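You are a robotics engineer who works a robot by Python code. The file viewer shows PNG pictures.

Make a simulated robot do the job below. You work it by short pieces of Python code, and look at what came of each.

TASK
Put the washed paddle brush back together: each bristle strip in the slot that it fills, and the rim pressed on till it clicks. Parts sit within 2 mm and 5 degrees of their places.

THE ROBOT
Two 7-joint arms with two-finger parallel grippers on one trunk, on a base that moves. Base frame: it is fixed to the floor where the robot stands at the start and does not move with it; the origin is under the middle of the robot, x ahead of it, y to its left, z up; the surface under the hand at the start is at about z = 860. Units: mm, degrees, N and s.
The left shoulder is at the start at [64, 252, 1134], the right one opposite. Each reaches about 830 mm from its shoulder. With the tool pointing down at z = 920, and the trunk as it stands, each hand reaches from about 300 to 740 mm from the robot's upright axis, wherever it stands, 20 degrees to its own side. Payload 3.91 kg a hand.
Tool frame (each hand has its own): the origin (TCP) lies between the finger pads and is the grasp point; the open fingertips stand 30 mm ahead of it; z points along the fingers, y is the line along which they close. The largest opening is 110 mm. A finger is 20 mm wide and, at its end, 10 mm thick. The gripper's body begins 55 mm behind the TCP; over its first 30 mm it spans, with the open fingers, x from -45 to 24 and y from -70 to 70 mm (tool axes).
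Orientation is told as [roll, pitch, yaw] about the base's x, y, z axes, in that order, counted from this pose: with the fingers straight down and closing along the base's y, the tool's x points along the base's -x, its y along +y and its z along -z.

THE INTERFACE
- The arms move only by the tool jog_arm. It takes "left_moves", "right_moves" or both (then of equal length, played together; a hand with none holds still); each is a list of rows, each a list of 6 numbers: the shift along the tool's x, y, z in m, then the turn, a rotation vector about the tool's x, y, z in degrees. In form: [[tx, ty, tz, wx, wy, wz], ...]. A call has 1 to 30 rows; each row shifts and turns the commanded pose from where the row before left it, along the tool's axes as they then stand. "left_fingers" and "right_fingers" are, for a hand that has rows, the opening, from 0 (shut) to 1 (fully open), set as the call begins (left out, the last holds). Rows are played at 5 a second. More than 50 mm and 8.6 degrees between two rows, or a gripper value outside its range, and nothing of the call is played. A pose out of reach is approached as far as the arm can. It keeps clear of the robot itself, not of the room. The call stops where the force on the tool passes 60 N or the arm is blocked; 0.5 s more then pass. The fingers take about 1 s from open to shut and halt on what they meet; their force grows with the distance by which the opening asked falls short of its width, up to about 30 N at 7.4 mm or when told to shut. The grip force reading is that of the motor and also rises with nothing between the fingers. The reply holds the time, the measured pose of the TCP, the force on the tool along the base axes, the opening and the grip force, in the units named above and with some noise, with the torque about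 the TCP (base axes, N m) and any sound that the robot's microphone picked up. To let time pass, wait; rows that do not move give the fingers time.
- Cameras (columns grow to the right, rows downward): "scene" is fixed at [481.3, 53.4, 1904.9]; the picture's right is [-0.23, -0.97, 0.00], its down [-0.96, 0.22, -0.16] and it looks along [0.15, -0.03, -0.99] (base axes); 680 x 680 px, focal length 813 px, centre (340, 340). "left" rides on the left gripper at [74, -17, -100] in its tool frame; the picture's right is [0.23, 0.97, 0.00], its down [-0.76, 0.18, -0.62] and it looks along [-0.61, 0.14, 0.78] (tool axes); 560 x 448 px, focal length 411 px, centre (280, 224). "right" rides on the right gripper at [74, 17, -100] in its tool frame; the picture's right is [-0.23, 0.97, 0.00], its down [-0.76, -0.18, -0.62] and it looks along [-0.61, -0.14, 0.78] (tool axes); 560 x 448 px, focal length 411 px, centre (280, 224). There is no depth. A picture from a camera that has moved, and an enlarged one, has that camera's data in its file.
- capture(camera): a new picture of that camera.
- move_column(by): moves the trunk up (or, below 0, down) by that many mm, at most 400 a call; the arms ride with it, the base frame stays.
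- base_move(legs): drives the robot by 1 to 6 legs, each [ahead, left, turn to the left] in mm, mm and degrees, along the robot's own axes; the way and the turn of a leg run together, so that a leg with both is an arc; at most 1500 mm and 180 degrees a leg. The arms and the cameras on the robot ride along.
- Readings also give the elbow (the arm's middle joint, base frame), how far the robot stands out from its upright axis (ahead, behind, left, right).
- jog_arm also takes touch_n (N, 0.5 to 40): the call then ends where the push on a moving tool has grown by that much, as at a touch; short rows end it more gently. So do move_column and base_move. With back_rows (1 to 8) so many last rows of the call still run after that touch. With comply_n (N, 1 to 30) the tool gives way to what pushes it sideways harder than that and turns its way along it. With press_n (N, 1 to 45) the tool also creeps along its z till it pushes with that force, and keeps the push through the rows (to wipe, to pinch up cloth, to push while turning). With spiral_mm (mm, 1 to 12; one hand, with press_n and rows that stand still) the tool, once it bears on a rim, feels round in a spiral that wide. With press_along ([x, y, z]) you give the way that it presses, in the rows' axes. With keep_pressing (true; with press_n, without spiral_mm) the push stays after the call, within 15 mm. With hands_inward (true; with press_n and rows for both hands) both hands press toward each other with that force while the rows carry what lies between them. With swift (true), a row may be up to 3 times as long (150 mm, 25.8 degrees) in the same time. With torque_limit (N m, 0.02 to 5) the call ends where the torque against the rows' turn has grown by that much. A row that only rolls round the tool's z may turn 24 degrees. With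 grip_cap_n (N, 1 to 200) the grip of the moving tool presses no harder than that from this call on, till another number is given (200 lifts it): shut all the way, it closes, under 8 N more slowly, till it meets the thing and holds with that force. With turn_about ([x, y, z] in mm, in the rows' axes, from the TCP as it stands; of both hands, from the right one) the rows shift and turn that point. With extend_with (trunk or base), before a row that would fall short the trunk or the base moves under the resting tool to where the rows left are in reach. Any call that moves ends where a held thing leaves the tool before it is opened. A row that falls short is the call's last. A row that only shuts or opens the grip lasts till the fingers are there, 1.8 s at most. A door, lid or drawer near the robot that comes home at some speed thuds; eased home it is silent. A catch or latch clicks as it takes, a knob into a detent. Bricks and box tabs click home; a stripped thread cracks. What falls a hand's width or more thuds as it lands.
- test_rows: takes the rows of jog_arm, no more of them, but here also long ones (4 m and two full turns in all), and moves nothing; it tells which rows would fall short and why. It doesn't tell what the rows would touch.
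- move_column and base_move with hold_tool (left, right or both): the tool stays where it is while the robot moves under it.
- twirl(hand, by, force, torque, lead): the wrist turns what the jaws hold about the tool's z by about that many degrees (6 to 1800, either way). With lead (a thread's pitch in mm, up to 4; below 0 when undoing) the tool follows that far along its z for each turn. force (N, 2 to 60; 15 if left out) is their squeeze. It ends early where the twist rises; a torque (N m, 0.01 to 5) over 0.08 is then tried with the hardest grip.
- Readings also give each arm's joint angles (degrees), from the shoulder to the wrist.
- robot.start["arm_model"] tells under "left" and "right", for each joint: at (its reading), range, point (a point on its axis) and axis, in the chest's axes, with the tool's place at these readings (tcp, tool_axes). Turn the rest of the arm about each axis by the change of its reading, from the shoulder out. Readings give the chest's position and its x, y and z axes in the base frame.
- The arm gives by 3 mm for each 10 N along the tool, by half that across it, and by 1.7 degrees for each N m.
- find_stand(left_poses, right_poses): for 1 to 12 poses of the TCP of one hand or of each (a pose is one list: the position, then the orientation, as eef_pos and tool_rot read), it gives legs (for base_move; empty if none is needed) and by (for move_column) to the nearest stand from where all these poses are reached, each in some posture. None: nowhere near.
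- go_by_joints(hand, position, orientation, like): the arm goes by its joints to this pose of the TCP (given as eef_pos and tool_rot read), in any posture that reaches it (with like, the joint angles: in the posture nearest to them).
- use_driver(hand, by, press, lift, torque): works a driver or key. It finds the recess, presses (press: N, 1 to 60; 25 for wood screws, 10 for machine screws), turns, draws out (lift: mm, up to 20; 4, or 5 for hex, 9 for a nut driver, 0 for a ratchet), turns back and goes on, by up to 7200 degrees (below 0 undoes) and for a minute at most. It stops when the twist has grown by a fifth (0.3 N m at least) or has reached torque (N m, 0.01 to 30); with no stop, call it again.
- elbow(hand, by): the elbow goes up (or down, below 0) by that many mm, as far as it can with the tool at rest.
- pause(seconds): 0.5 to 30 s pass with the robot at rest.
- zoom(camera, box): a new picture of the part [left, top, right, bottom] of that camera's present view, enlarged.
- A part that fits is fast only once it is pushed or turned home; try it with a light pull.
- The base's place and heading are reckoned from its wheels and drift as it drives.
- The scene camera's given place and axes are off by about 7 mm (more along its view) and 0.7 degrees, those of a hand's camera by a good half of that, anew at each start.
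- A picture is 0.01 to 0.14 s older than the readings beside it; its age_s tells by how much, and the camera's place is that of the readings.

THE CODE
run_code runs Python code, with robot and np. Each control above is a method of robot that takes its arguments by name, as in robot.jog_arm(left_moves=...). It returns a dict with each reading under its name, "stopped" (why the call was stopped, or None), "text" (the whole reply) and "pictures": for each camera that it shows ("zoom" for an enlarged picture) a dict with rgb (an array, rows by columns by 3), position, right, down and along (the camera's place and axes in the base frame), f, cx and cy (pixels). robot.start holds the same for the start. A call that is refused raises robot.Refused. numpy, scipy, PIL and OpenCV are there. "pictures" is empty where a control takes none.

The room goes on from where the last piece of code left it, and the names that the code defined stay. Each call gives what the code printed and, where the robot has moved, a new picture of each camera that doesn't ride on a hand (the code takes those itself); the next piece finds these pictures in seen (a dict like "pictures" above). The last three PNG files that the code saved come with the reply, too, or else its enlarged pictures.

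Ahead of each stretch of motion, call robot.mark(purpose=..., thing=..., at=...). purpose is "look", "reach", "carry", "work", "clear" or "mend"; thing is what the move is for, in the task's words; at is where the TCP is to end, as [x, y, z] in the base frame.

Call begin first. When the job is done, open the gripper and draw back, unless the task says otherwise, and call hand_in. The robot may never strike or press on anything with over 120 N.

Request:
begin()

```text
The code runs in /workdir/runs/start0.
clock: 0.0
left_eef_pos: [281.6, 101.2, 1169.3]
left_tool_rot: [-0.1, -0.1, 0.0]
left_contact_force: [-0.5, 0.3, -0.1]
left_moment: [-0.02, -0.03, -0.02]
left_width: 109.9
left_gripper_force: 0.1
left_joint angles: [144.6, 30.5, -70.4, 125.3, 129.5, -101.0, 103.1]
left_elbow: [330.2, 393.6, 1283.8]
right_eef_pos: [408.5, -140.8, 1166.6]
right_tool_rot: [-0.1, 0.0, 0.0]
right_contact_force: [-0.6, 0.2, 0.2]
right_moment: [-0.04, -0.02, -0.01]
right_width: 110.0
right_gripper_force: 0.0
right_joint angles: [130.7, 33.0, -65.9, 108.3, -67.3, 115.2, -97.0]
right_elbow: [350.6, -409.5, 1216.4]
trunk travel left (down, up): [-398.0, 117.0]
robot x, y, heading: [2.2, 1.3, -0.3]
stands out: [457.0, 292.0, 467.0, 483.0]
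chest position: [46.6, 0.4, 1143.4]
chest axes: [[0.8909, 0.0, -0.4543], [0.0, 1.0, 0.0], [0.4543, 0.0, 0.8909]]
at 0 s; pictures: scene
```

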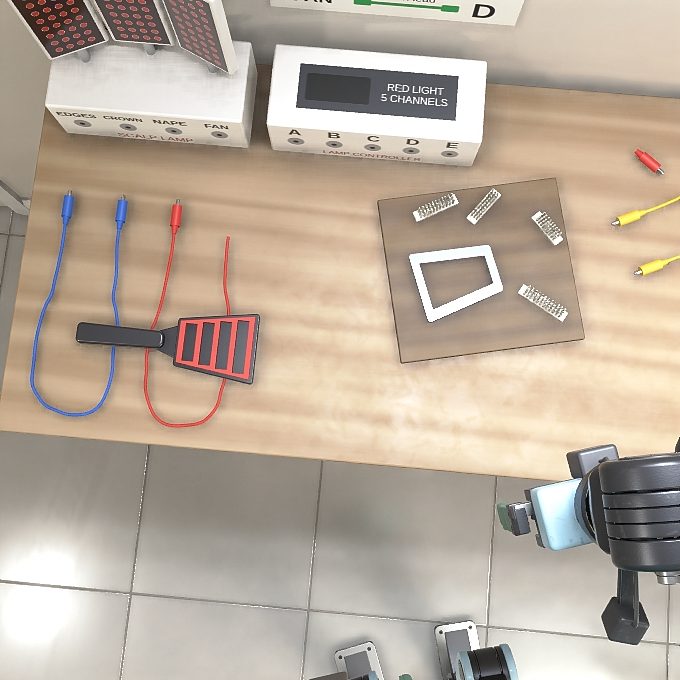

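```python
from PIL import Image
import json
print(robot.start.keys())
p=robot.start['pictures']['scene']
print({k:v for k,v in p.items() if k!='rgb'})
z1=robot.zoom(camera='scene',box=[60,250,280,450])
z2=robot.zoom(camera='scene',box=[370,160,600,380])
for i,z in enumerate([z1,z2]):
    pz=z['pictures']['zoom']; print({k:v for k,v in pz.items() if k!='rgb'},pz['rgb'].shape)
    Image.fromarray(pz['rgb']).save(f'z{i}.png')
print(robot.start['arm_model'])
```

```text
dict_keys(['stopped', 'text', 'clock', 'left_eef_pos', 'left_tool_rot', 'left_contact_force', 'left_moment', 'left_width', 'left_gripper_force', 'left_joint angles', 'left_elbow', 'right_eef_pos', 'right_tool_rot', 'right_contact_force', 'right_moment', 'right_width', 'right_gripper_force', 'right_joint angles', 'right_elbow', 'trunk travel left (down, up)', 'robot x, y, heading', 'stands out', 'chest position', 'chest axes', 'pictures', 'arm_model'])
{'position': array([ 481.3,   53.4, 1904.9]), 'right': array([-0.2252, -0.9743,  0.    ]), 'down': array([-0.9625,  0.2225, -0.1552]), 'along': array([ 0.1512, -0.0349, -0.9879]), 'f': 812.8, 'cx': 340.0, 'cy': 340.0, 'age_s': 0.107}
{'position': array([ 481.3,   53.4, 1904.9]), 'right': array([-0.2252, -0.9743,  0.    ]), 'down': array([-0.9625,  0.2225, -0.1552]), 'along': array([ 0.1512, -0.0349, -0.9879]), 'f': 2512.2, 'cx': 865.5, 'cy': 309.1, 'age_s': 0.107} (680, 680, 3)
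{'position': array([ 481.3,   53.4, 1904.9]), 'right': array([-0.2252, -0.9743,  0.    ]), 'down': array([-0.9625,  0.2225, -0.1552]), 'along': array([ 0.1512, -0.0349, -0.9879]), 'f': 2403.0, 'cx': -88.7, 'cy': 547.0, 'age_s': 0.107} (680, 680, 3)
{'left': {'at': [144.61, 30.49, -70.42, 125.34, 129.48, -100.99, 103.13], 'range': [[-66.0, 170.0], [-23.0, 147.0], [-147.0, 147.0], [2.0, 144.0], [-164.0, 164.0], [-115.0, 115.0], [-172.0, 172.0]], 'point': [[20.0, 182.0, 0.0], [20.0, 252.0, 0.0], [69.8, 302.7, 70.1], [186.2, 396.5, 251.3], [170.4, 300.9, 285.5], [110.7, 101.2, 300.1], [135.8, 101.1, 251.1]], 'axis': [[0.0, -1.0, 0.0], [-0.8152, 0.0, 0.5791], [-0.4991, -0.5073, -0.7025], [0.8666, -0.2888, -0.407], [0.2857, 0.9558, -0.0699], [-0.8668, 0.2266, -0.4442], [-0.4557, 0.0018, 0.8901]], 'slides': [False, False, False, False, False, False, False], 'tcp': [197.3, 100.9, 131.0], 'tool_axes': [[-0.8901, -0.0005, -0.4557], [0.0003, 1.0, -0.0018], [0.4557, -0.0018, -0.8901]]}, 'right': {'at': [130.65, 32.95, -65.92, 108.34, -67.29, 115.16, -96.99], 'range': [[-66.0, 170.0], [-23.0, 147.0], [-147.0, 147.0], [2.0, 144.0], [-164.0, 164.0], [-115.0, 115.0], [-172.0, 172.0]], 'point': [[20.0, -182.0, 0.0], [20.0, -252.0, 0.0], [83.6, -306.3, 54.6], [235.2, -410.1, 200.9], [245.0, -330.0, 264.6], [225.2, -142.3, 354.2], [250.2, -142.3, 305.2]], 'axis': [[0.0, -1.0, 0.0], [0.6515, 0.0, -0.7587], [0.6366, -0.544, 0.5467], [-0.7632, -0.3423, 0.5481], [-0.0949, 0.8984, 0.4289], [-0.8843, 0.1218, -0.4508], [0.4542, 0.0, -0.8909]], 'slides': [False, False, False, False, False, False, False], 'tcp': [311.5, -142.3, 185.0], 'tool_axes': [[-0.8909, 0.0001, -0.4542], [0.0, 1.0, 0.0001], [0.4542, 0.0, -0.8909]]}}
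at 0 s; pictures: z0.png, z1.png
```

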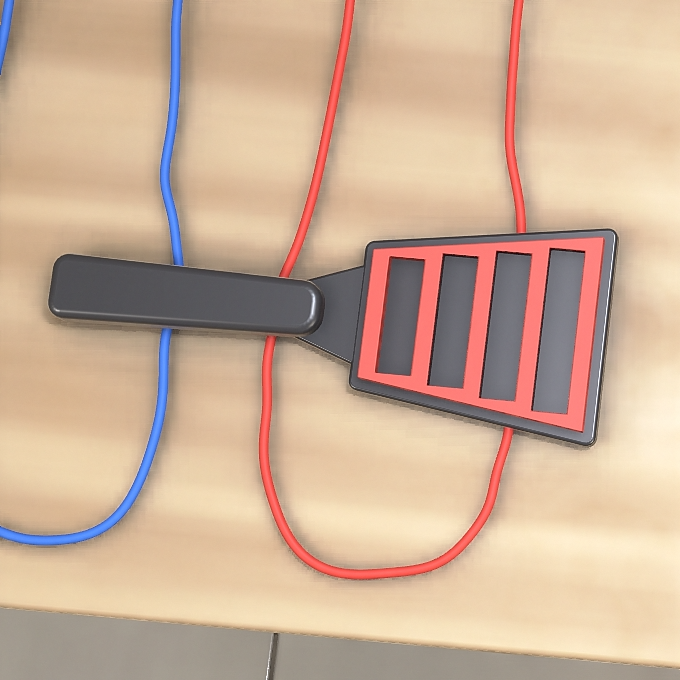

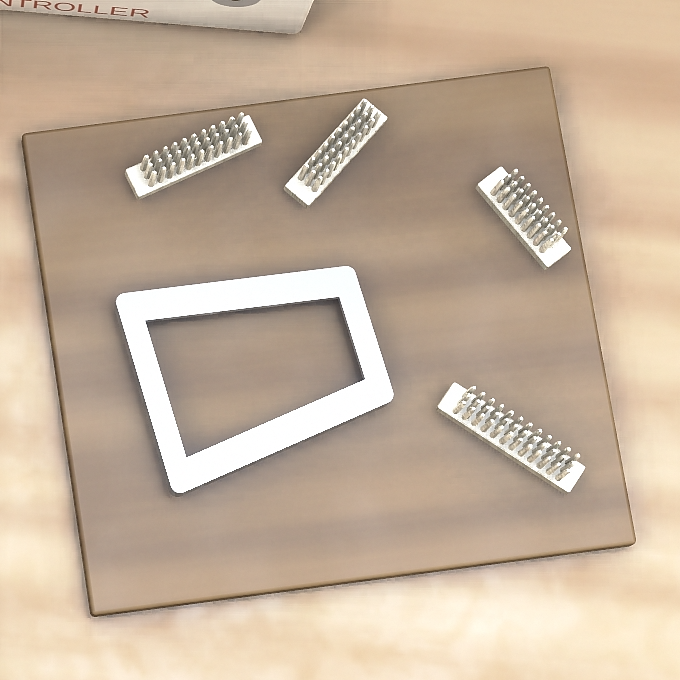

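```python
def zoom(cam,box,name=None):
    pz=robot.zoom(camera=cam,box=list(box))['pictures']['zoom']
    if name: Image.fromarray(pz['rgb']).save(name)
    return pz
def ray(p,u,v):
    d=np.array(p['along'])+np.array(p['right'])*(u-p['cx'])/p['f']+np.array(p['down'])*(v-p['cy'])/p['f']
    return np.array(p['position'],float),d
def hit(p,u,v,z):
    o,d=ray(p,u,v); return o+d*(z-o[2])/d[2]
def proj(p,X):
    d=np.array(X,float)-np.array(p['position']); 
    w=d@np.array(p['along'])
    return np.stack([p['cx']+p['f']*(d@np.array(p['right']))/w,p['cy']+p['f']*(d@np.array(p['down']))/w],-1)
zB=zoom('scene',[160,295,270,405],'zB.png')
zR=zoom('scene',[400,228,510,338],'zR.png')
zS=zoom('scene',[402,155,512,265],'zS.png')
```

```text
at 0 s; pictures: zB.png, zR.png, zS.png
```

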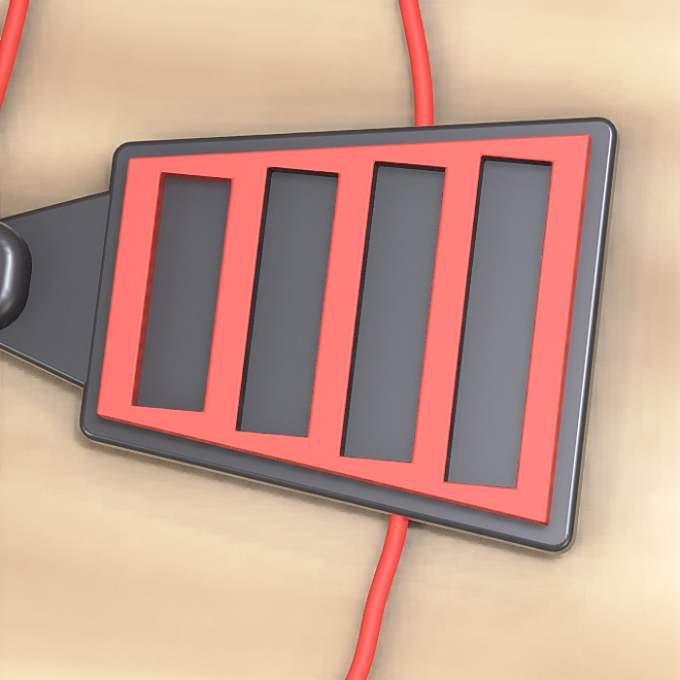

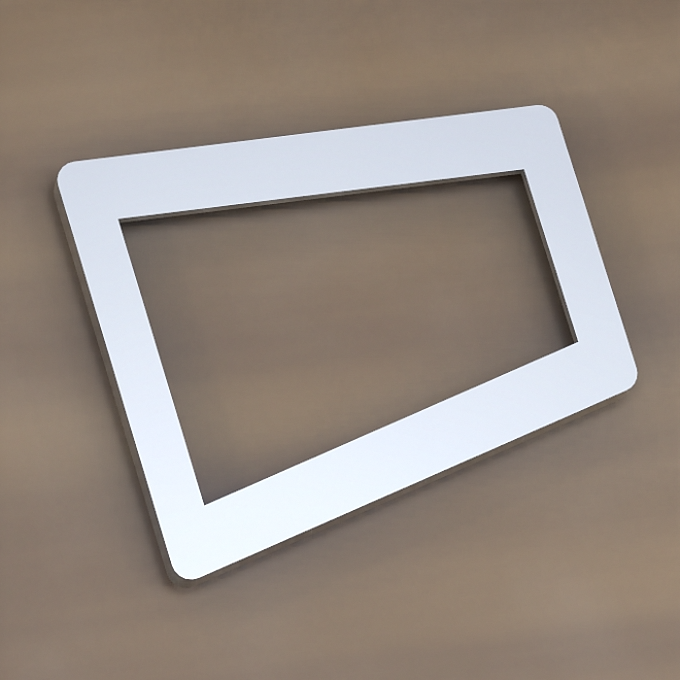

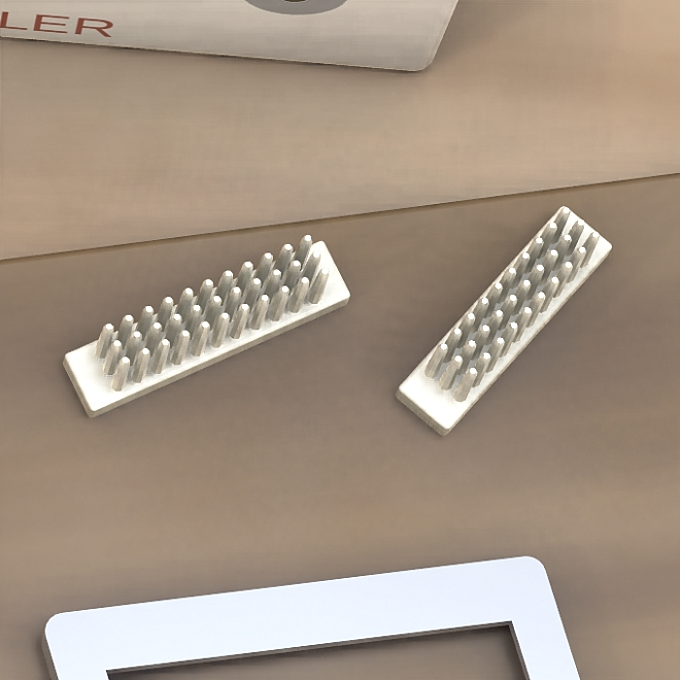

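```python
zS2=zoom('scene',[490,205,610,325],'zS2.png')
cl=robot.capture(camera='left')['pictures']['left']; Image.fromarray(cl['rgb']).save('cl.png')
cr=robot.capture(camera='right')['pictures']['right']; Image.fromarray(cr['rgb']).save('cr.png')
print({k:v for k,v in cl.items() if k!='rgb'})
print({k:v for k,v in cr.items() if k!='rgb'})
```

```text
{'position': array([ 209.4,   84.2, 1270.8]), 'right': array([-0.2286,  0.9735, -0.0032]), 'down': array([0.7609, 0.1807, 0.6231]), 'along': array([ 0.6071,  0.1401, -0.7822]), 'f': 411.3, 'cx': 280.0, 'cy': 224.0, 'age_s': 0.115}
{'position': array([ 334.2, -125.4, 1266. ]), 'right': array([ 0.2277,  0.9737, -0.    ]), 'down': array([ 0.7612, -0.178 ,  0.6235]), 'along': array([ 0.6071, -0.142 , -0.7818]), 'f': 411.3, 'cx': 280.0, 'cy': 224.0, 'age_s': 0.102}
at 0 s; pictures: zS2.png, cl.png, cr.png
```

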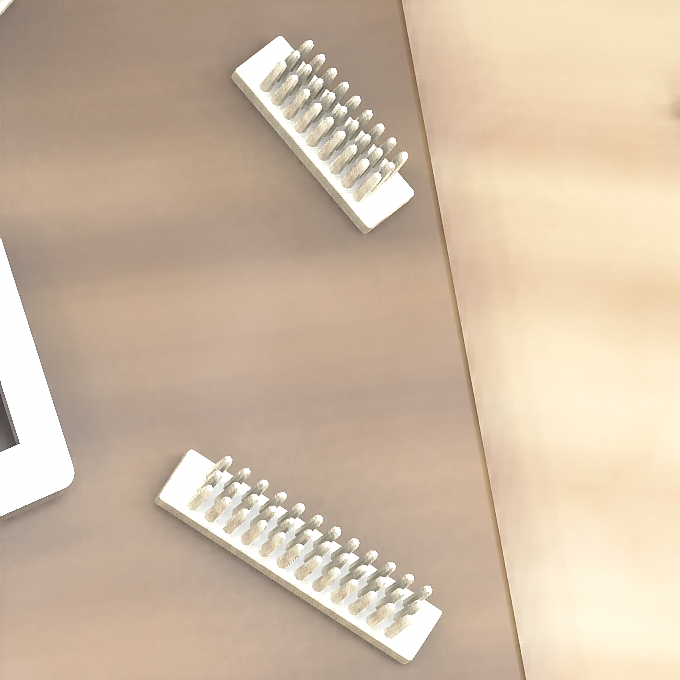

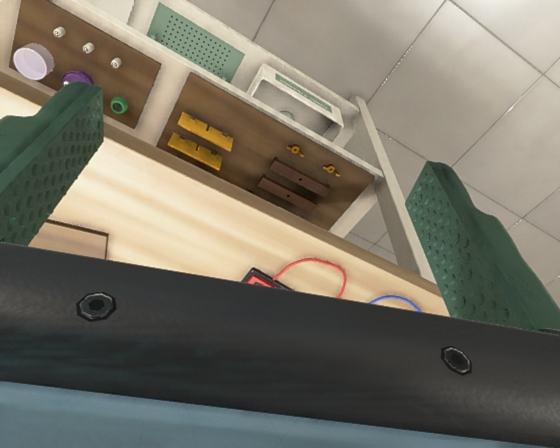

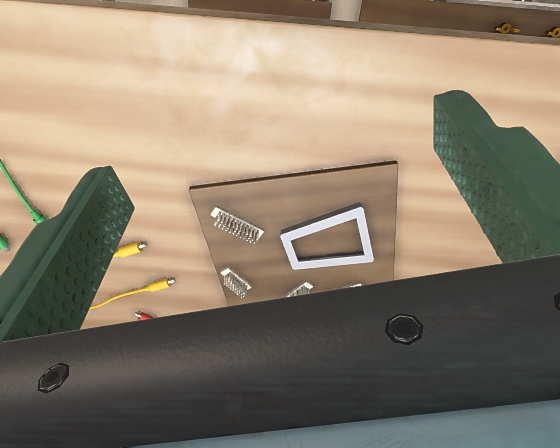

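```python
rR=zoom('right',[272,185,388,285],'rR.png')
rS=zoom('right',[195,195,295,305],'rS.png')
lB=zoom('left',[230,240,330,320],'lB.png')
print(rR['rgb'].shape,rS['rgb'].shape)
```

```text
(448, 560, 3) (448, 560, 3)
at 0 s; pictures: rR.png, rS.png, lB.png
```

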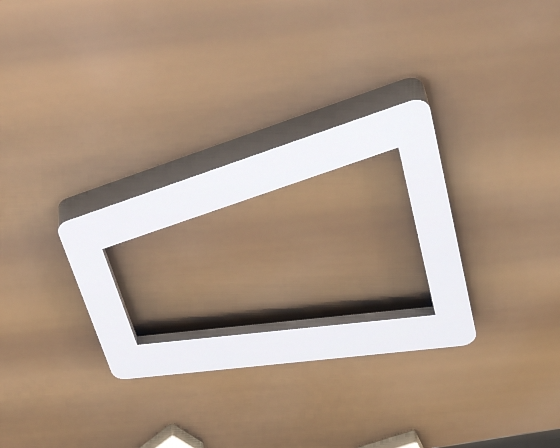

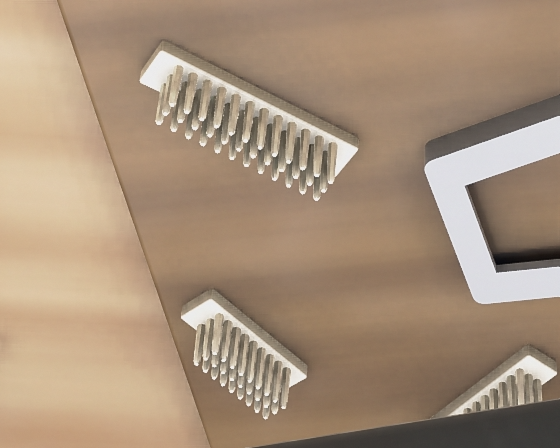

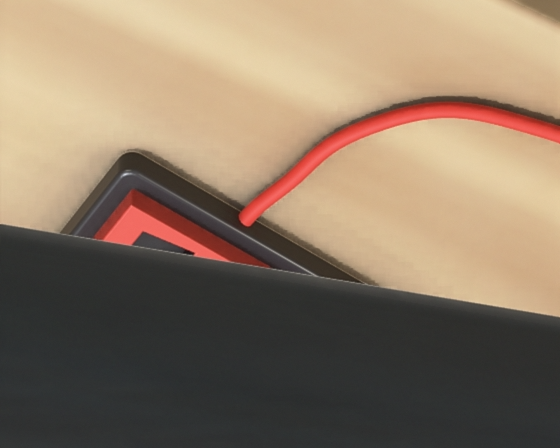

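```python
np.set_printoptions(precision=1,suppress=True)
def tri(obs):
    A=np.zeros((3,3));b=np.zeros(3);rs=[]
    for p,u,v in obs:
        o,d=ray(p,u,v); d=d/np.linalg.norm(d); M=np.eye(3)-np.outer(d,d);A+=M;b+=M@o;rs.append((o,M))
    X=np.linalg.solve(A,b)
    return X,[round(float(np.linalg.norm(M@(X-o))),1) for o,M in rs]
rim_s=[(119,219),(524,169),(578,342),(204,505)]
rim_r=[(435,314),(137,344),(103,249),(399,148)]
for a,b in zip(rim_s,rim_r): print(tri([(zR,*a),(rR,*b)]), hit(zR,*a,872),hit(rR,*b,872))
print('brush corner',tri([(zB,548,523),(lB,134,203)]))
for nm,pts in dict(red=[(129,158),(588,135),(548,523),(98,414)],s1=[(161,172),(232,178),(204,411),(132,405)],s2=[(267,167),(339,172),(308,437),(236,431)],s3=[(373,161),(446,167),(413,462),(340,456)],s4=[(481,155),(553,161),(517,488),(444,482)]).items():
    P=np.array([hit(zB,*q,874) for q in pts]); print(nm,P.mean(0),[round(np.linalg.norm(P[i]-P[(i+1)%4]),1) for i in range(4)], np.degrees(np.arctan2(*(P[0]+P[1]-P[2]-P[3])[[1,0]])))
for nm,(p,pts) in dict(A=(zS,[(63,356),(323,240),(351,296),(90,412)]),B=(zS,[(397,389),(565,205),(613,246),(446,430)]),C=(zS2,[(233,70),(282,35),(415,193),(368,229)]),D=(zS2,[(156,496),(190,449),(444,612),(411,660)])).items():
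    P=np.array([hit(p,*q,867) for q in pts]); print(nm,P.mean(0),[round(np.linalg.norm(P[i]-P[(i+1)%4]),1) for i in range(4)],[round(np.degrees(np.arctan2(*(P[(i+1)%4]-P[i])[[1,0]])),1) for i in range(4)])
S=robot.start['pictures']['scene']
for q in [(0,431),(545,478),(60,40),(680,97),(272,150),(476,165),(77,333),(378,200),(555,178),(584,339),(401,362)]: print(q,hit(S,*q,860))
```

```text
(array([ 713. , -103.8,  876. ]), [2.4, 2.4]) [ 714.7 -106.7  872. ] [ 715.8 -101.4  872. ]
(array([ 704.8, -189.7,  876. ]), [2.1, 2.1]) [ 706.  -192.8  872. ] [ 707.8 -188.2  872. ]
(array([ 666. , -191.3,  876.6]), [1.9, 1.9]) [ 667.1 -194.4  872. ] [ 669.3 -190.1  872. ]
(array([ 649.6, -106.6,  876.5]), [2.0, 2.0]) [ 651.  -109.3  872. ] [ 652.3 -104.6  872. ]
brush corner (array([615.6, 141.7, 873.3]), [0.2, 0.2])
red [669.3 174.4 874. ] [np.float64(95.7), np.float64(81.6), np.float64(96.2), np.float64(54.0)] -17.96637335187175
s1 [679.9 205.8 874. ] [np.float64(14.9), np.float64(49.1), np.float64(15.0), np.float64(49.2)] -18.28054848638059
s2 [672.9 184.9 874. ] [np.float64(15.1), np.float64(55.9), np.float64(15.0), np.float64(55.7)] -18.18023464120994
s3 [666. 164. 874.] [np.float64(15.3), np.float64(62.1), np.float64(15.2), np.float64(62.1)] -18.06730068537775
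s4 [659.1 143.  874. ] [np.float64(15.1), np.float64(68.8), np.float64(15.1), np.float64(68.9)] -18.241224671651207
A [ 784.7 -146.7  867. ] [np.float64(62.0), np.float64(13.8), np.float64(62.1), np.float64(13.6)] [np.float64(-78.3), np.float64(-168.4), np.float64(101.6), np.float64(11.2)]
B [ 772.1 -209.6  867. ] [np.float64(55.4), np.float64(13.6), np.float64(55.2), np.float64(13.7)] [np.float64(-55.2), np.float64(-145.5), np.float64(124.9), np.float64(35.4)]
C [ 724.2 -283.7  867. ] [np.float64(14.5), np.float64(48.2), np.float64(14.2), np.float64(48.6)] [np.float64(-67.2), np.float64(-155.3), np.float64(114.4), np.float64(25.0)]
D [ 628.5 -251.7  867. ] [np.float64(13.8), np.float64(68.6), np.float64(13.8), np.float64(68.8)] [np.float64(-49.6), np.float64(-136.9), np.float64(131.3), np.float64(43.1)]
(0, 431) [624.4 466.6 860. ]
(545, 478) [ 410.2 -196.8  860. ]
(60, 40) [1137.1  298.9  860. ]
(680, 97) [ 863.9 -511.5  860. ]
(272, 150) [915.1  47.5 860. ]
(476, 165) [ 832.4 -215.7  860. ]
(77, 333) [727.4 348.3 860. ]
(378, 200) [814.5 -75.7 860. ]
(555, 178) [ 790.8 -314.5  860. ]
(584, 339) [ 571.  -293.2  860. ]
(401, 362) [595.3 -54.  860. ]
at 0 s; pictures: none, as the robot has not moved
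```

```python
zC=zoom('scene',[255,30,495,190],'zC.png')
zG=zoom('scene',[480,440,680,660],'zG.png')
zBase=zoom('scene',[290,560,540,680],'zBase.png')
for z in (900,910,920,930,940,950): print(z,hit(S,267,124,z),hit(S,483,140,z))
for z in (50,100,150,200): print(z,hit(S,455,622,z),hit(S,355,642,z))
pk=[[785,-147,901,0,0,11.7],[772,-210,901,0,0,34.8],[724,-284,901,0,0,115],[628,-252,901,0,0,133],[680,206,908,0,0,71.8],[659,143,908,0,0,71.8],[785,-147,980,0,0,11.7],[772,-210,980,0,0,34.8],[724,-284,980,0,0,115],[680,206,980,0,0,71.8]]
print(robot.find_stand(right_poses=pk)['text'])
print(robot.find_stand(left_poses=pk)['text'])
pk2=[[785,-147,901,0,0,11.7],[772,-210,901,0,0,34.8],[724,-284,901,0,0,-65],[628,-252,901,0,0,-47],[680,206,908,0,0,-108],[659,143,908,0,0,-108],[785,-147,980,0,0,11.7],[772,-210,980,0,0,34.8],[724,-284,980,0,0,-65],[680,206,980,0,0,-108]]
print(robot.find_stand(right_poses=pk2)['text'])
print(robot.find_stand(left_poses=pk2)['text'])
```

```text
900 [934.8  46.5 900. ] [ 850.  -222.8  900. ]
910 [930.3  46.5 910. ] [ 846.3 -220.1  910. ]
920 [925.8  46.6 920. ] [ 842.6 -217.3  920. ]
930 [921.3  46.7 930. ] [ 839.  -214.6  930. ]
940 [916.7  46.8 940. ] [ 835.3 -211.8  940. ]
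950 [912.2  46.8 950. ] [ 831.6 -209.1  950. ]
50 [  99.2 -116.7   50. ] [107.7 106.3  50. ]
100 [ 109.5 -112.2  100. ] [117.8 104.8 100. ]
150 [ 119.8 -107.6  150. ] [127.9 103.4 150. ]
200 [ 130.1 -103.   200. ] [137.9 102.  200. ]
legs: [[225.0, 150.0, 0.0]]
by: 0.0
legs: [[75.0, -75.0, 0.0], [0.0, 0.0, -60.0]]
by: 0.0
legs: [[225.0, 150.0, 0.0]]
by: 0.0
legs: [[75.0, -75.0, 0.0], [0.0, 0.0, -60.0]]
by: 0.0
at 0 s; pictures: scene, zC.png, zG.png, zBase.png
```

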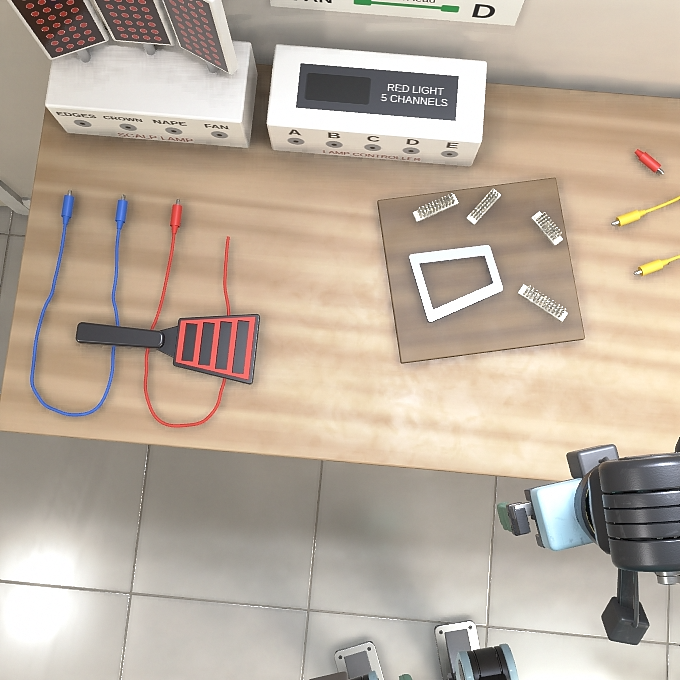

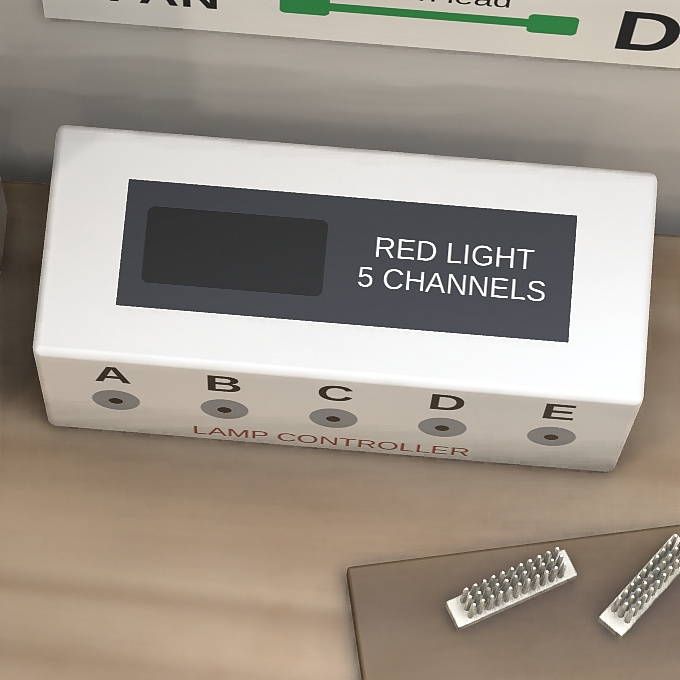

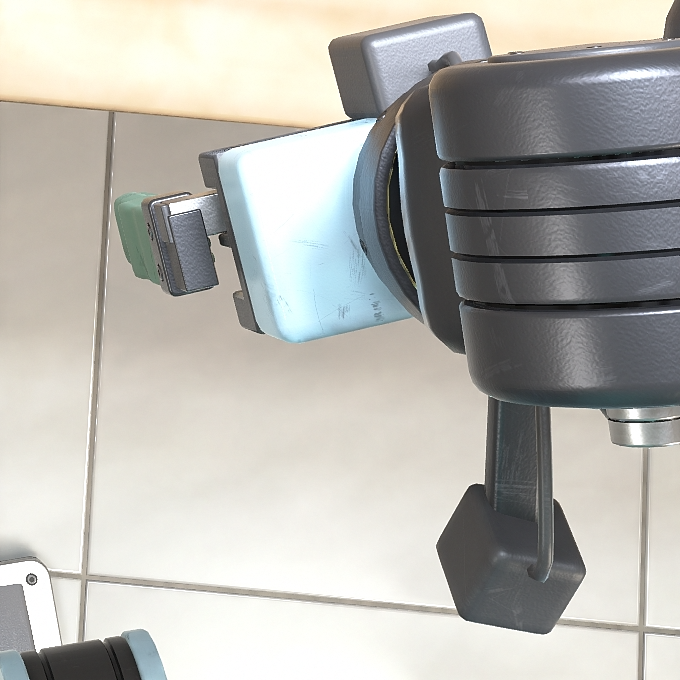

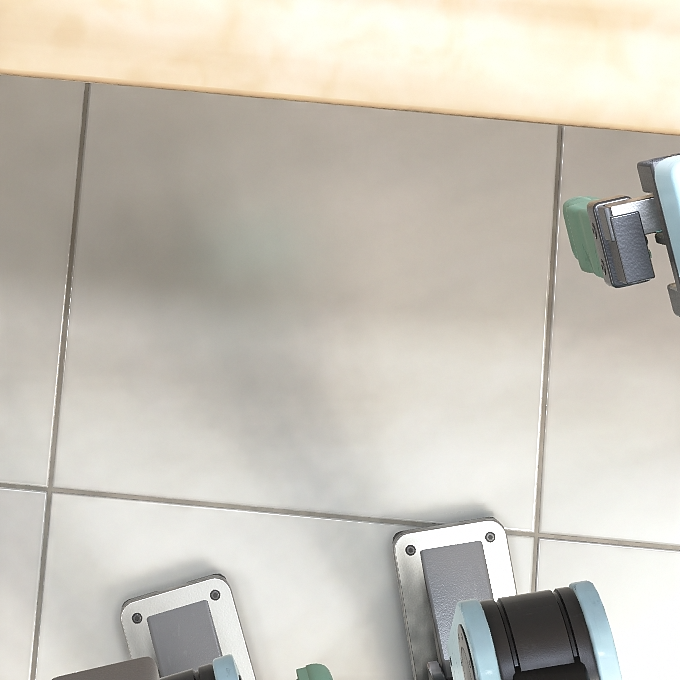

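```python
from scipy.spatial.transform import Rotation as Rot, Slerp
from scipy.optimize import least_squares, minimize
R0=np.diag([-1.,1,-1])
def rpy2R(r): return Rot.from_euler('xyz',r,degrees=True).as_matrix()@R0
def R2rpy(R): return Rot.from_matrix(R@R0.T).as_euler('xyz',degrees=True)
AM=robot.start['arm_model']
def fk(h,q):
    m=AM[h]; R=np.eye(3); t=np.zeros(3); pts=[]
    for i in range(7):
        a=np.array(m['axis'][i]);a=a/np.linalg.norm(a);p=np.array(m['point'][i]); pts.append(R@p+t)
        th=np.radians(q[i]-m['at'][i]);K=np.array([[0,-a[2],a[1]],[a[2],0,-a[0]],[-a[1],a[0],0]])
        Ri=np.eye(3)+np.sin(th)*K+(1-np.cos(th))*K@K
        t=t+R@(p-Ri@p); R=R@Ri
    return R@np.array(m['tcp'])+t, R@np.array(m['tool_axes']).T, np.array(pts)
Cp=np.array(robot.start['chest position']);CR=np.array(robot.start['chest axes']).T
def chest(bx,by,hd):
    Rz=Rot.from_euler('z',hd,degrees=True).as_matrix(); return Rz@Cp+[bx,by,0],Rz@CR
def ik(h,pos,yaw,st,q0):
    cp,cR=chest(*st); pt=cR.T@(np.array(pos)-cp); Rt=cR.T@rpy2R([0,0,yaw]); rg=np.array(AM[h]['range']);mid=rg.mean(1);hw=(rg[:,1]-rg[:,0])/2
    def f(q):
        p,R,_=fk(h,q); return np.r_[p-pt,300*Rot.from_matrix(R@Rt.T).as_rotvec(),3*((q-mid)/hw)**3]
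    r=least_squares(f,np.clip(q0,rg[:,0]+.1,rg[:,1]-.1),bounds=(rg[:,0],rg[:,1]),max_nfev=60)
    return r.x,np.linalg.norm(r.fun[:6]),cR@fk(h,r.x)[2][3]+cp
for h,st in (('right',(215,130,-18)),('right',(200,130,0)),('left',(150,-90,-25))):
    print(h,st)
    for nm,pos,yaws in (('C',[724,-284,901],(0,60,115,-65)),('B',[772,-210,901],(35,)),('A',[785,-147,901],(12,)),('D',[628,-252,901],(0,70,133,-47)),('R',[685,-150,895],(0,-87,92)),('s1',[680,206,908],(0,72,-20,-108)),('s4',[659,143,908],(0,72,-20,-108))):
        q=np.array(AM[h]['at'])
        for y in yaws:
            q,e,el=ik(h,pos,y,st,q); print('  ',nm,y,q.round(0),round(e,1),el.round(0))
for z in (400,500,600): print(z,hit(S,485,645,z))
```

```text
right (215, 130, -18)
   C 0 [ 116.   33.  -96.   73.  -89.   83. -158.] 0.0 [ 430. -370. 1126.]
   C 60 [ 146.   23. -147.  104.  -94.   41. -172.] 128.8 [ 433. -329. 1265.]
   C 115 [ 142.   23. -147.  115. -140.   35. -172.] 235.6 [ 442. -331. 1241.]
   C -65 [116.  33. -97.  73. -89.  83. -93.] 0.0 [ 430. -370. 1127.]
   B 35 [ 120.   24. -103.   78.  -90.   77. -172.] 56.4 [ 466. -329. 1146.]
   A 12 [ 116.   12.  -96.   58.  -88.   84. -163.] 0.1 [ 503. -267. 1123.]
   D 0 [ 116.   46.  -97.  102.  -92.   83. -142.] 0.0 [ 369. -416. 1128.]
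   D 70 [ 150.   28. -147.  121. -100.   44. -172.] 103.5 [ 408. -346. 1279.]
   D 133 [ 156.    7. -147.  138. -131.   43. -172.] 230.6 [ 453. -238. 1322.]
   D -47 [116.  46. -96. 102. -92.  83. -95.] 0.0 [ 369. -416. 1127.]
   R 0 [ 117.   28.  -99.   92.  -90.   81. -134.] 0.0 [ 452. -347. 1131.]
   R -87 [117.  28. -99.  92. -90.  81. -47.] 0.0 [ 452. -347. 1131.]
   R 92 [ 150.    9. -147.  117. -107.   32. -172.] 127.5 [ 465. -253. 1294.]
   s1 0 [ 111.  -23.  -90.   61.  -96.   89. -114.] 6.2 [ 526.  -70. 1105.]
   s1 72 [ 118.  -21.  -98.   73.  -90.   81. -172.] 42.9 [ 530.  -85. 1137.]
   s1 -20 [111. -23. -90.  61. -96.  89. -94.] 6.2 [ 526.  -70. 1105.]
   s1 -108 [111. -23. -90.  61. -96.  89.  -6.] 6.2 [ 526.  -70. 1105.]
   s4 0 [ 118.  -12.  -97.   78.  -88.   83. -109.] 0.0 [ 533. -136. 1134.]
   s4 72 [ 119.  -10.  -98.   84.  -90.   81. -172.] 27.8 [ 532. -145. 1140.]
   s4 -20 [118. -12. -97.  78. -88.  83. -89.] 0.0 [ 533. -136. 1135.]
   s4 -108 [118. -12. -97.  78. -88.  83.  -1.] 0.0 [ 533. -136. 1135.]
right (200, 130, 0)
   C 0 [ 112.   63.  -91.   92.  -92.   85. -151.] 0.0 [ 441. -405. 1119.]
   C 60 [ 150.   52. -147.  113.  -99.   56. -172.] 112.9 [ 461. -374. 1231.]
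   C 115 [ 141.   43. -147.  126. -133.   57. -172.] 247.5 [ 509. -335. 1215.]
   C -65 [112.  63. -90.  92. -92.  85. -86.] 0.0 [ 441. -405. 1118.]
   B 35 [ 121.   50. -104.   90.  -90.   79. -172.] 28.7 [ 500. -359. 1145.]
   A 12 [ 116.   42.  -96.   82.  -90.   83. -152.] 0.0 [ 532. -321. 1126.]
   D 0 [ 106.   75.  -85.  116.  -95.   86. -138.] 0.0 [ 380. -434. 1115.]
   D 70 [ 153.   58. -147.  130. -104.   63. -172.] 96.6 [ 436. -394. 1226.]
   D 133 [ 145.   29. -147.  144. -127.   65. -172.] 241.0 [ 542. -266. 1251.]
   D -47 [106.  75. -85. 116. -95.  86. -91.] 0.0 [ 380. -434. 1114.]
   R 0 [ 114.   55.  -95.  108.  -94.   84. -127.] 0.0 [ 479. -377. 1120.]
   R -87 [114.  55. -94. 108. -94.  84. -40.] 0.0 [ 479. -377. 1119.]
   R 92 [ 149.   35. -147.  127. -108.   49. -172.] 114.9 [ 517. -298. 1263.]
   s1 0 [ 119.   -1.  -98.   80.  -87.   82. -100.] 0.0 [ 597.  -89. 1139.]
   s1 72 [ 117.   -0.  -96.   80.  -89.   84. -172.] 0.2 [ 597.  -90. 1131.]
   s1 -20 [119.  -1. -98.  80. -87.  82. -80.] 0.0 [ 597.  -88. 1139.]
   s1 -108 [119.  -1. -99.  80. -87.  82.   8.] 0.0 [ 597.  -88. 1139.]
   s4 0 [ 120.   11. -100.   95.  -88.   81.  -96.] 0.0 [ 597. -156. 1146.]
   s4 72 [ 119.   11.  -99.   95.  -88.   81. -168.] 0.0 [ 597. -156. 1143.]
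   s4 -20 [ 120.   11. -100.   95.  -88.   81.  -76.] 0.0 [ 597. -155. 1146.]
   s4 -108 [ 120.   11. -100.   95.  -88.   81.   12.] 0.0 [ 597. -155. 1146.]
left (150, -90, -25)
   C 0 [114.  12. -93.  66.  89. -85.  78.] 0.0 [ 633.   10. 1116.]
   C 60 [114.  12. -93.  66.  89. -86. 138.] 0.0 [ 633.   10. 1115.]
   C 115 [  85.   -5.  -30.   63.   26. -115.  172.] 9.0 [564. -50. 980.]
   C -65 [114.  12. -93.  66.  89. -85.  13.] 0.0 [ 633.   10. 1116.]
   B 35 [114.  23. -93.  69.  89. -85. 106.] 0.0 [ 646.   71. 1116.]
   A 12 [114.  33. -93.  77.  88. -85.  81.] 0.0 [ 648.  128. 1117.]
   D 0 [116.  20. -96.  94.  89. -83.  99.] 0.0 [ 644.   54. 1127.]
   D 70 [116.  20. -95.  94.  88. -84. 169.] 0.0 [ 644.   55. 1123.]
   D 133 [  58.  -23.  -11.   89.  -17. -115.  170.] 79.7 [423. -88. 889.]
   D -47 [145. -18. 147. 144. -48. -70. 172.] 368.7 [ 547.  -93. 1261.]
   R 0 [114.  37. -95. 101.  87. -84.  88.] 0.0 [ 646.  154. 1119.]
   R -87 [114.  37. -95. 101.  87. -84.   1.] 0.0 [ 646.  154. 1119.]
   R 92 [  82.   29.  -51.  100.   62. -113.  172.] 0.1 [609. 129. 977.]
   s1 0 [ 34. 106. -25. 119.  96. -67.  48.] 0.0 [ 468.  398. 1215.]
   s1 72 [ 32. 107. -24. 119.  97. -66. 120.] 0.0 [ 469.  395. 1221.]
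   s1 -20 [ 34. 106. -25. 119.  96. -67.  28.] 0.0 [ 468.  398. 1215.]
   s1 -108 [ 34. 106. -25. 119.  96. -67. -60.] 0.0 [ 468.  398. 1214.]
   s4 0 [ 75.  89. -54. 125.  86. -85.  62.] 0.0 [ 487.  398. 1126.]
   s4 72 [ 12. 107.  -2. 125.  94. -66. 134.] 0.0 [ 499.  376. 1222.]
   s4 -20 [ 12. 106.  -1. 125.  93. -67.  42.] 0.0 [ 498.  379. 1216.]
   s4 -108 [ 12. 106.  -1. 125.  93. -67. -46.] 0.0 [ 498.  379. 1216.]
400 [ 121.5 -126.7  400. ]
500 [ 145.4 -114.8  500. ]
600 [ 169.3 -102.8  600. ]
at 0 s; pictures: none, as the robot has not moved
```

```python
f1=zoom('right',[0,150,200,310],'f1.png')
f2=zoom('right',[380,75,560,219],'f2.png')
f3=zoom('right',[0,240,560,448],'f3.png')
def last_pose(r,h='right'): return np.array(r[h+'_eef_pos'],float),rpy2R(r[h+'_tool_rot'])
c=robot.capture(camera='right'); print(c.keys()); print(c['text'])
P,R=last_pose(robot.start)
for pt in ([10,55,30],[-10,55,30],[10,65,30],[10,-55,30],[-10,-55,30],[10,-65,30]):
    X=P+R@np.array(pt); print(pt,proj(cr,X),proj(f1,X),proj(f2,X))
np.set_printoptions(precision=4)
for i in range(4):
    c=robot.capture(camera='right'); pp=c['pictures']['right']; print(pp['position'],pp['along'],pp['right'],c.get('right_eef_pos'))
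np.set_printoptions(precision=2)
```

```text
dict_keys(['stopped', 'text', 'taken', 'pictures'])
taken
[10, 55, 30] [442.3 105.4] [1238.5 -124.9] [193.9  94.6]
[-10, 55, 30] [441.7 157.8] [1236.7   22. ] [191.8 257.8]
[10, 65, 30] [474.1  98.6] [1327.5 -143.9] [292.7  73.5]
[10, -55, 30] [132.2 171.6] [370.1  60.4] [-771.   300.5]
[-10, -55, 30] [154.8 214.1] [433.4 179.4] [-700.6  432.8]
[10, -65, 30] [107.1 176.9] [299.9  75.4] [-848.9  317.2]
[ 334.2 -125.4 1266. ] [ 0.6071 -0.142  -0.7818] [ 0.2277  0.9737 -0.    ] None
[ 334.2 -125.4 1266. ] [ 0.6071 -0.142  -0.7818] [ 0.2277  0.9737 -0.    ] None
[ 334.2 -125.4 1266. ] [ 0.6071 -0.142  -0.7818] [ 0.2277  0.9737 -0.    ] None
[ 334.2 -125.4 1266. ] [ 0.6071 -0.142  -0.7818] [ 0.2277  0.9737 -0.    ] None
at 0 s; pictures: f1.png, f2.png, f3.png
```

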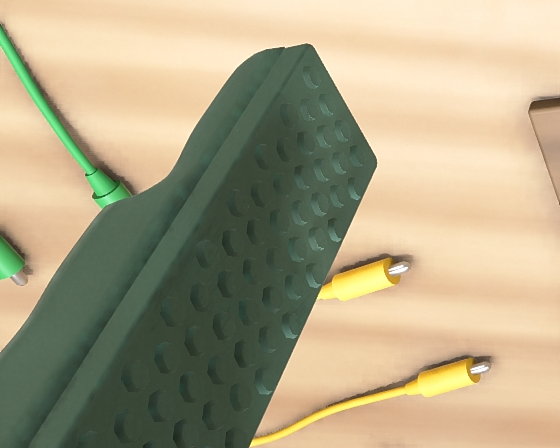

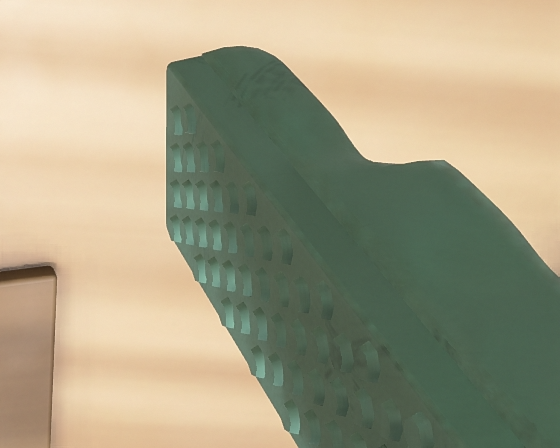

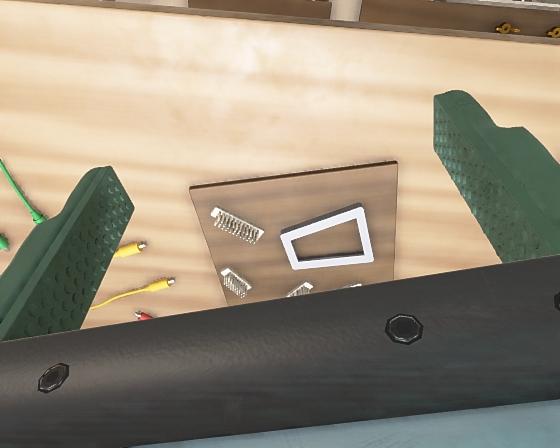

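```python
robot.mark(purpose='reach',thing='shortest bristle strip',at=[593,-12,1167])
r=robot.base_move(legs=[[185,130,0]]); print(r['text'])
LAST=r
V=[]
def snap(name=None):
    p=robot.capture(camera='right')['pictures']['right']
    if name: Image.fromarray(p['rgb']).save(name)
    return p
c1=snap('c1.png'); print({k:v for k,v in c1.items() if k!='rgb'})
```

```text
clock: 2.1
left_eef_pos: [465.0, 231.1, 1169.3]
left_tool_rot: [-0.1, -0.1, 0.0]
left_contact_force: [-0.8, 0.2, -0.1]
left_moment: [0.01, 0.0, 0.01]
left_width: 109.9
left_gripper_force: 0.0
left_joint angles: [144.6, 30.5, -70.4, 125.3, 129.5, -101.0, 103.1]
left_elbow: [509.9, 525.6, 1282.0]
right_eef_pos: [590.8, -13.0, 1167.5]
right_tool_rot: [-0.1, 0.0, 0.0]
right_contact_force: [0.0, 0.1, -0.1]
right_moment: [-0.02, 0.03, -0.01]
right_width: 110.0
right_gripper_force: 0.1
right_joint angles: [130.7, 33.0, -65.9, 108.3, -67.3, 115.2, -97.0]
right_elbow: [530.1, -279.6, 1212.6]
trunk travel left (down, up): [-398.0, 117.0]
robot x, y, heading: [181.6, 131.8, -0.0]
stands out: [457.0, 291.0, 467.0, 482.0]
chest position: [230.9, 131.2, 1142.8]
chest axes: [[0.8906, -0.0007, -0.4548], [0.0005, 1.0, -0.0005], [0.4548, 0.0003, 0.8906]]
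{'position': array([ 518.6,    6.2, 1266.1]), 'right': array([ 0.23,  0.97, -0.  ]), 'down': array([ 0.76, -0.18,  0.62]), 'along': array([ 0.61, -0.14, -0.78]), 'f': 411.3, 'cx': 280.0, 'cy': 224.0, 'age_s': 0.096}
at 2 s; pictures: scene, c1.png
```

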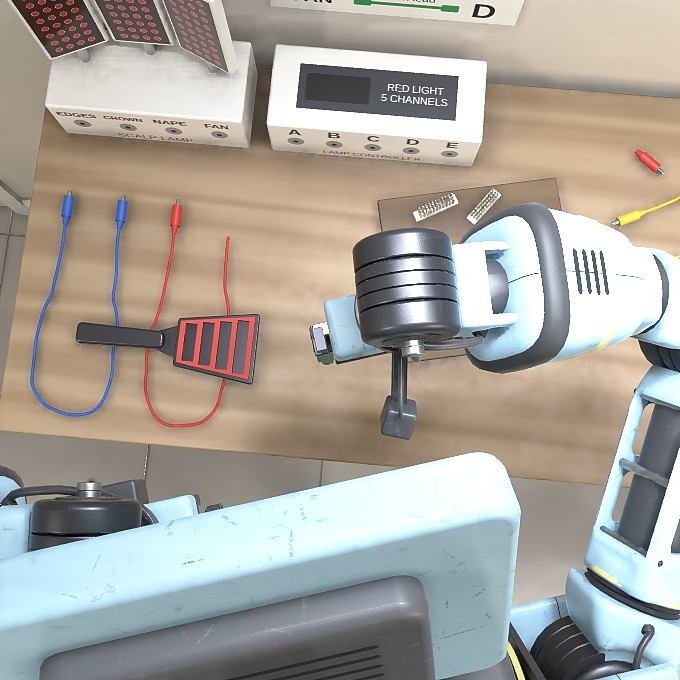

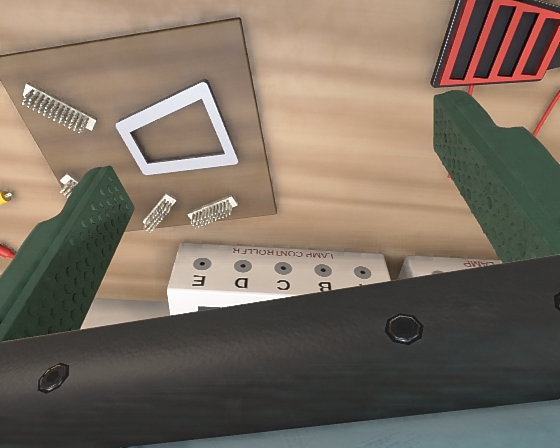

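```python
c1R=zoom('right',[110,72,250,184],'c1R.png')
c1B=zoom('right',[425,0,560,108],'c1B.png')
c1S=zoom('right',[130,165,250,261])
c1D=zoom('right',[10,68,110,148])
cl=robot.capture(camera='left')['pictures']['left']
u,v=proj(cl,[669,174,876]); print(u,v)
lB=zoom('left',[int(u-70),int(v-56),int(u+70),int(v+56)],'lB.png')
print(tri([(S,483,140),(c1,167,288)]),tri([(S,476,165),(c1,180,243)]))
```

```text
192.50832122057164 186.9647163164745
(array([ 840.2 , -210.81,  931.79]), [3.8, 3.8]) (array([ 838.05, -212.27,  852.21]), [6.2, 6.2])
at 2 s; pictures: c1R.png, c1B.png, lB.png
```

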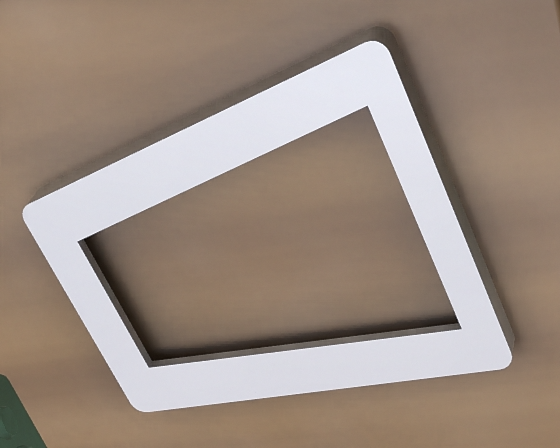

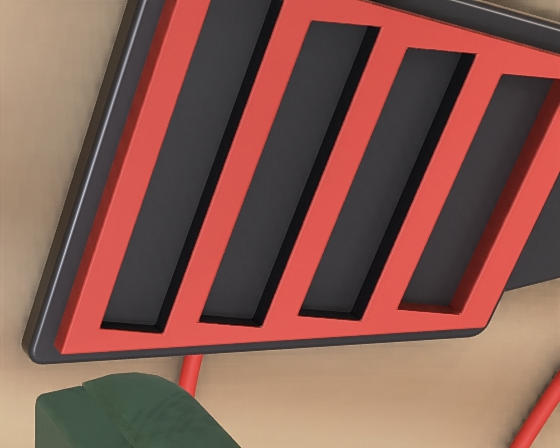

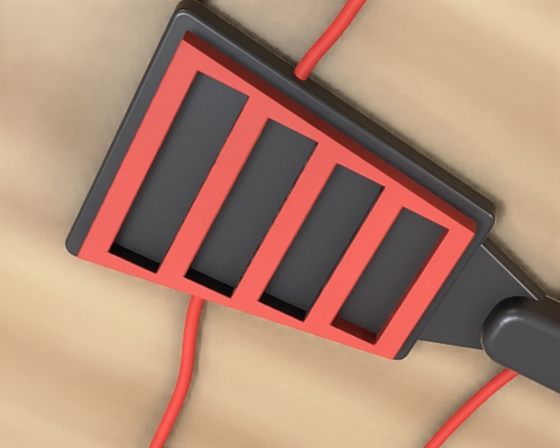

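```python
def poses2rows(P,R,poses):
    rows=[]
    for p,Rn in poses:
        rows.append([float(x) for x in np.r_[R.T@(p-P)/1000,np.degrees(Rot.from_matrix(R.T@Rn).as_rotvec())]]); P,R=p,Rn
    return rows
def bez(ctrl,t):
    c=[np.array(x,float) for x in ctrl]
    while len(c)>1: c=[a*(1-t)+b*t for a,b in zip(c[:-1],c[1:])]
    return c[0]
def plan(P0,rpy0,ctrl,rpy1,vmax=42,wmax=8.0,nmin=2,turn=(0,1)):
    # a flowing path (Bezier) with eased ends; rpy is interpolated (yaw not wrapped)
    ts=np.linspace(0,1,401); pts=np.array([bez([P0]+list(ctrl),t) for t in ts])
    s=np.r_[0,np.cumsum(np.linalg.norm(np.diff(pts,axis=0),axis=1))]; s=s/s[-1] if s[-1]>1e-6 else ts
    rpy0=np.array(rpy0,float);rpy1=np.array(rpy1,float)
    for n in range(nmin,61):
        w=np.minimum(1,np.minimum(np.arange(n)+1,n-np.arange(n))/3.0); u=np.cumsum(w)/w.sum()
        poses=[(np.array([np.interp(x,s,pts[:,k]) for k in range(3)]),rpy2R(rpy0+(rpy1-rpy0)*np.clip((x-turn[0])/(turn[1]-turn[0]),0,1))) for x in u]
        rows=poses2rows(np.array(P0,float),rpy2R(rpy0),poses); a=np.array(rows)
        if np.linalg.norm(a[:,:3],axis=1).max()*1000<=vmax and np.linalg.norm(a[:,3:],axis=1).max()<=wmax: return rows
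def cur():
    P=np.array(LAST['right_eef_pos'],float); r=np.array(LAST['right_tool_rot'],float)
    if r[2]>60: r[2]-=360
    return P,r
def show(r):
    print('t',r['clock'],'pos',r['right_eef_pos'],'rot',r['right_tool_rot'],'F',r['right_contact_force'],'M',r['right_moment'],'w',r['right_width'],'g',r['right_gripper_force'],'q',r['right_joint angles'],'stopped',r['stopped'])
    for l in r['text'].split('\n'):
        if not any(l.startswith(k) for k in ('clock','left_','right_eef','right_tool','right_contact_force:','right_moment:','right_width','right_gripper','right_joint','right_elbow','trunk travel','stands out','chest axes')): print('   ',l)
def jog(rows,**kw):
    global LAST
    LAST=robot.jog_arm(right_moves=rows,**kw); show(LAST); return LAST
def go(ctrl,rpy1,vmax=42,wmax=8.0,nmin=2,turn=(0,1),still=0,**kw):
    P,r=cur(); rows=plan(P,r,ctrl,rpy1,vmax,wmax,nmin,turn)+[[0.]*6]*still
    return jog(rows,**kw)
tgt=[724,-282,955]
P,r=cur(); rows=plan(P,r,[[724,-282,1070],tgt],[0,0,-65.2]); print(len(rows)); print(robot.test_rows(right_moves=rows)['text'])
robot.mark(purpose='reach',thing='shortest bristle strip',at=tgt)
jog(rows,right_fingers=0.58)
c2=snap('c2.png'); L2=LAST
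```

```text
12
every row is in reach
t 5.0 pos [724.5, -281.7, 953.6] rot [0.2, 0.1, -65.4] F [-0.7, -1.2, 0.2] M [-0.02, -0.02, -0.04] w 63.7 g 0.1 q [125.6, 60.0, -100.6, 87.7, -85.5, 86.8, -87.5] stopped None
    right joints allow a turn about the tool's z of: [260.0, -80.0]
    robot x, y, heading: [181.9, 132.0, -0.0]
    chest position: [230.5, 130.8, 1142.9]
at 5 s; pictures: scene, c2.png
```

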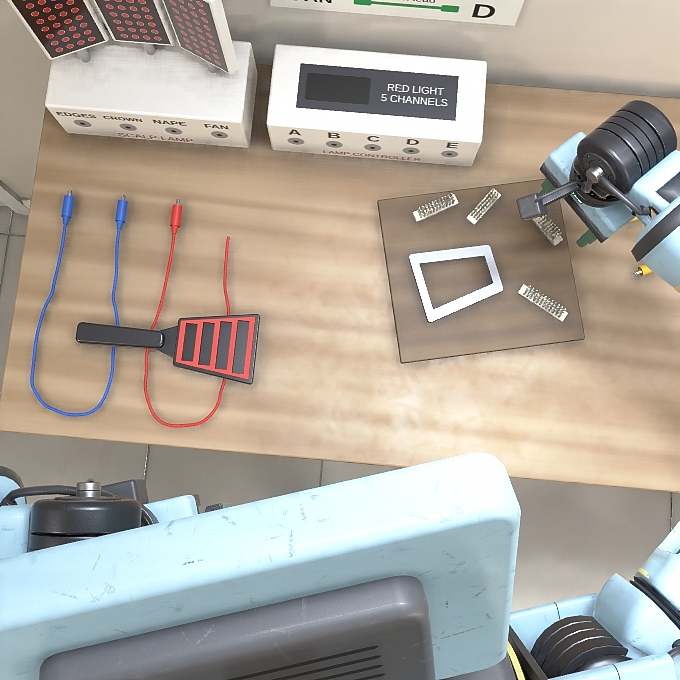

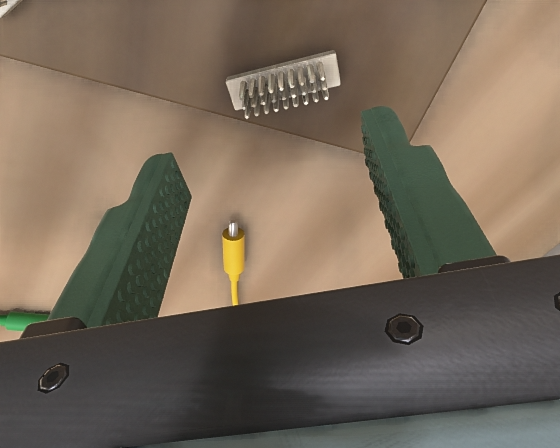

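```python
c2S=zoom('right',[214,28,354,140],'c2S.png')
c2f1=zoom('right',[120,135,220,215],'c2f1.png')
c2f2=zoom('right',[325,95,425,175],'c2f2.png')
```

```text
at 5 s; pictures: c2S.png, c2f1.png, c2f2.png
```

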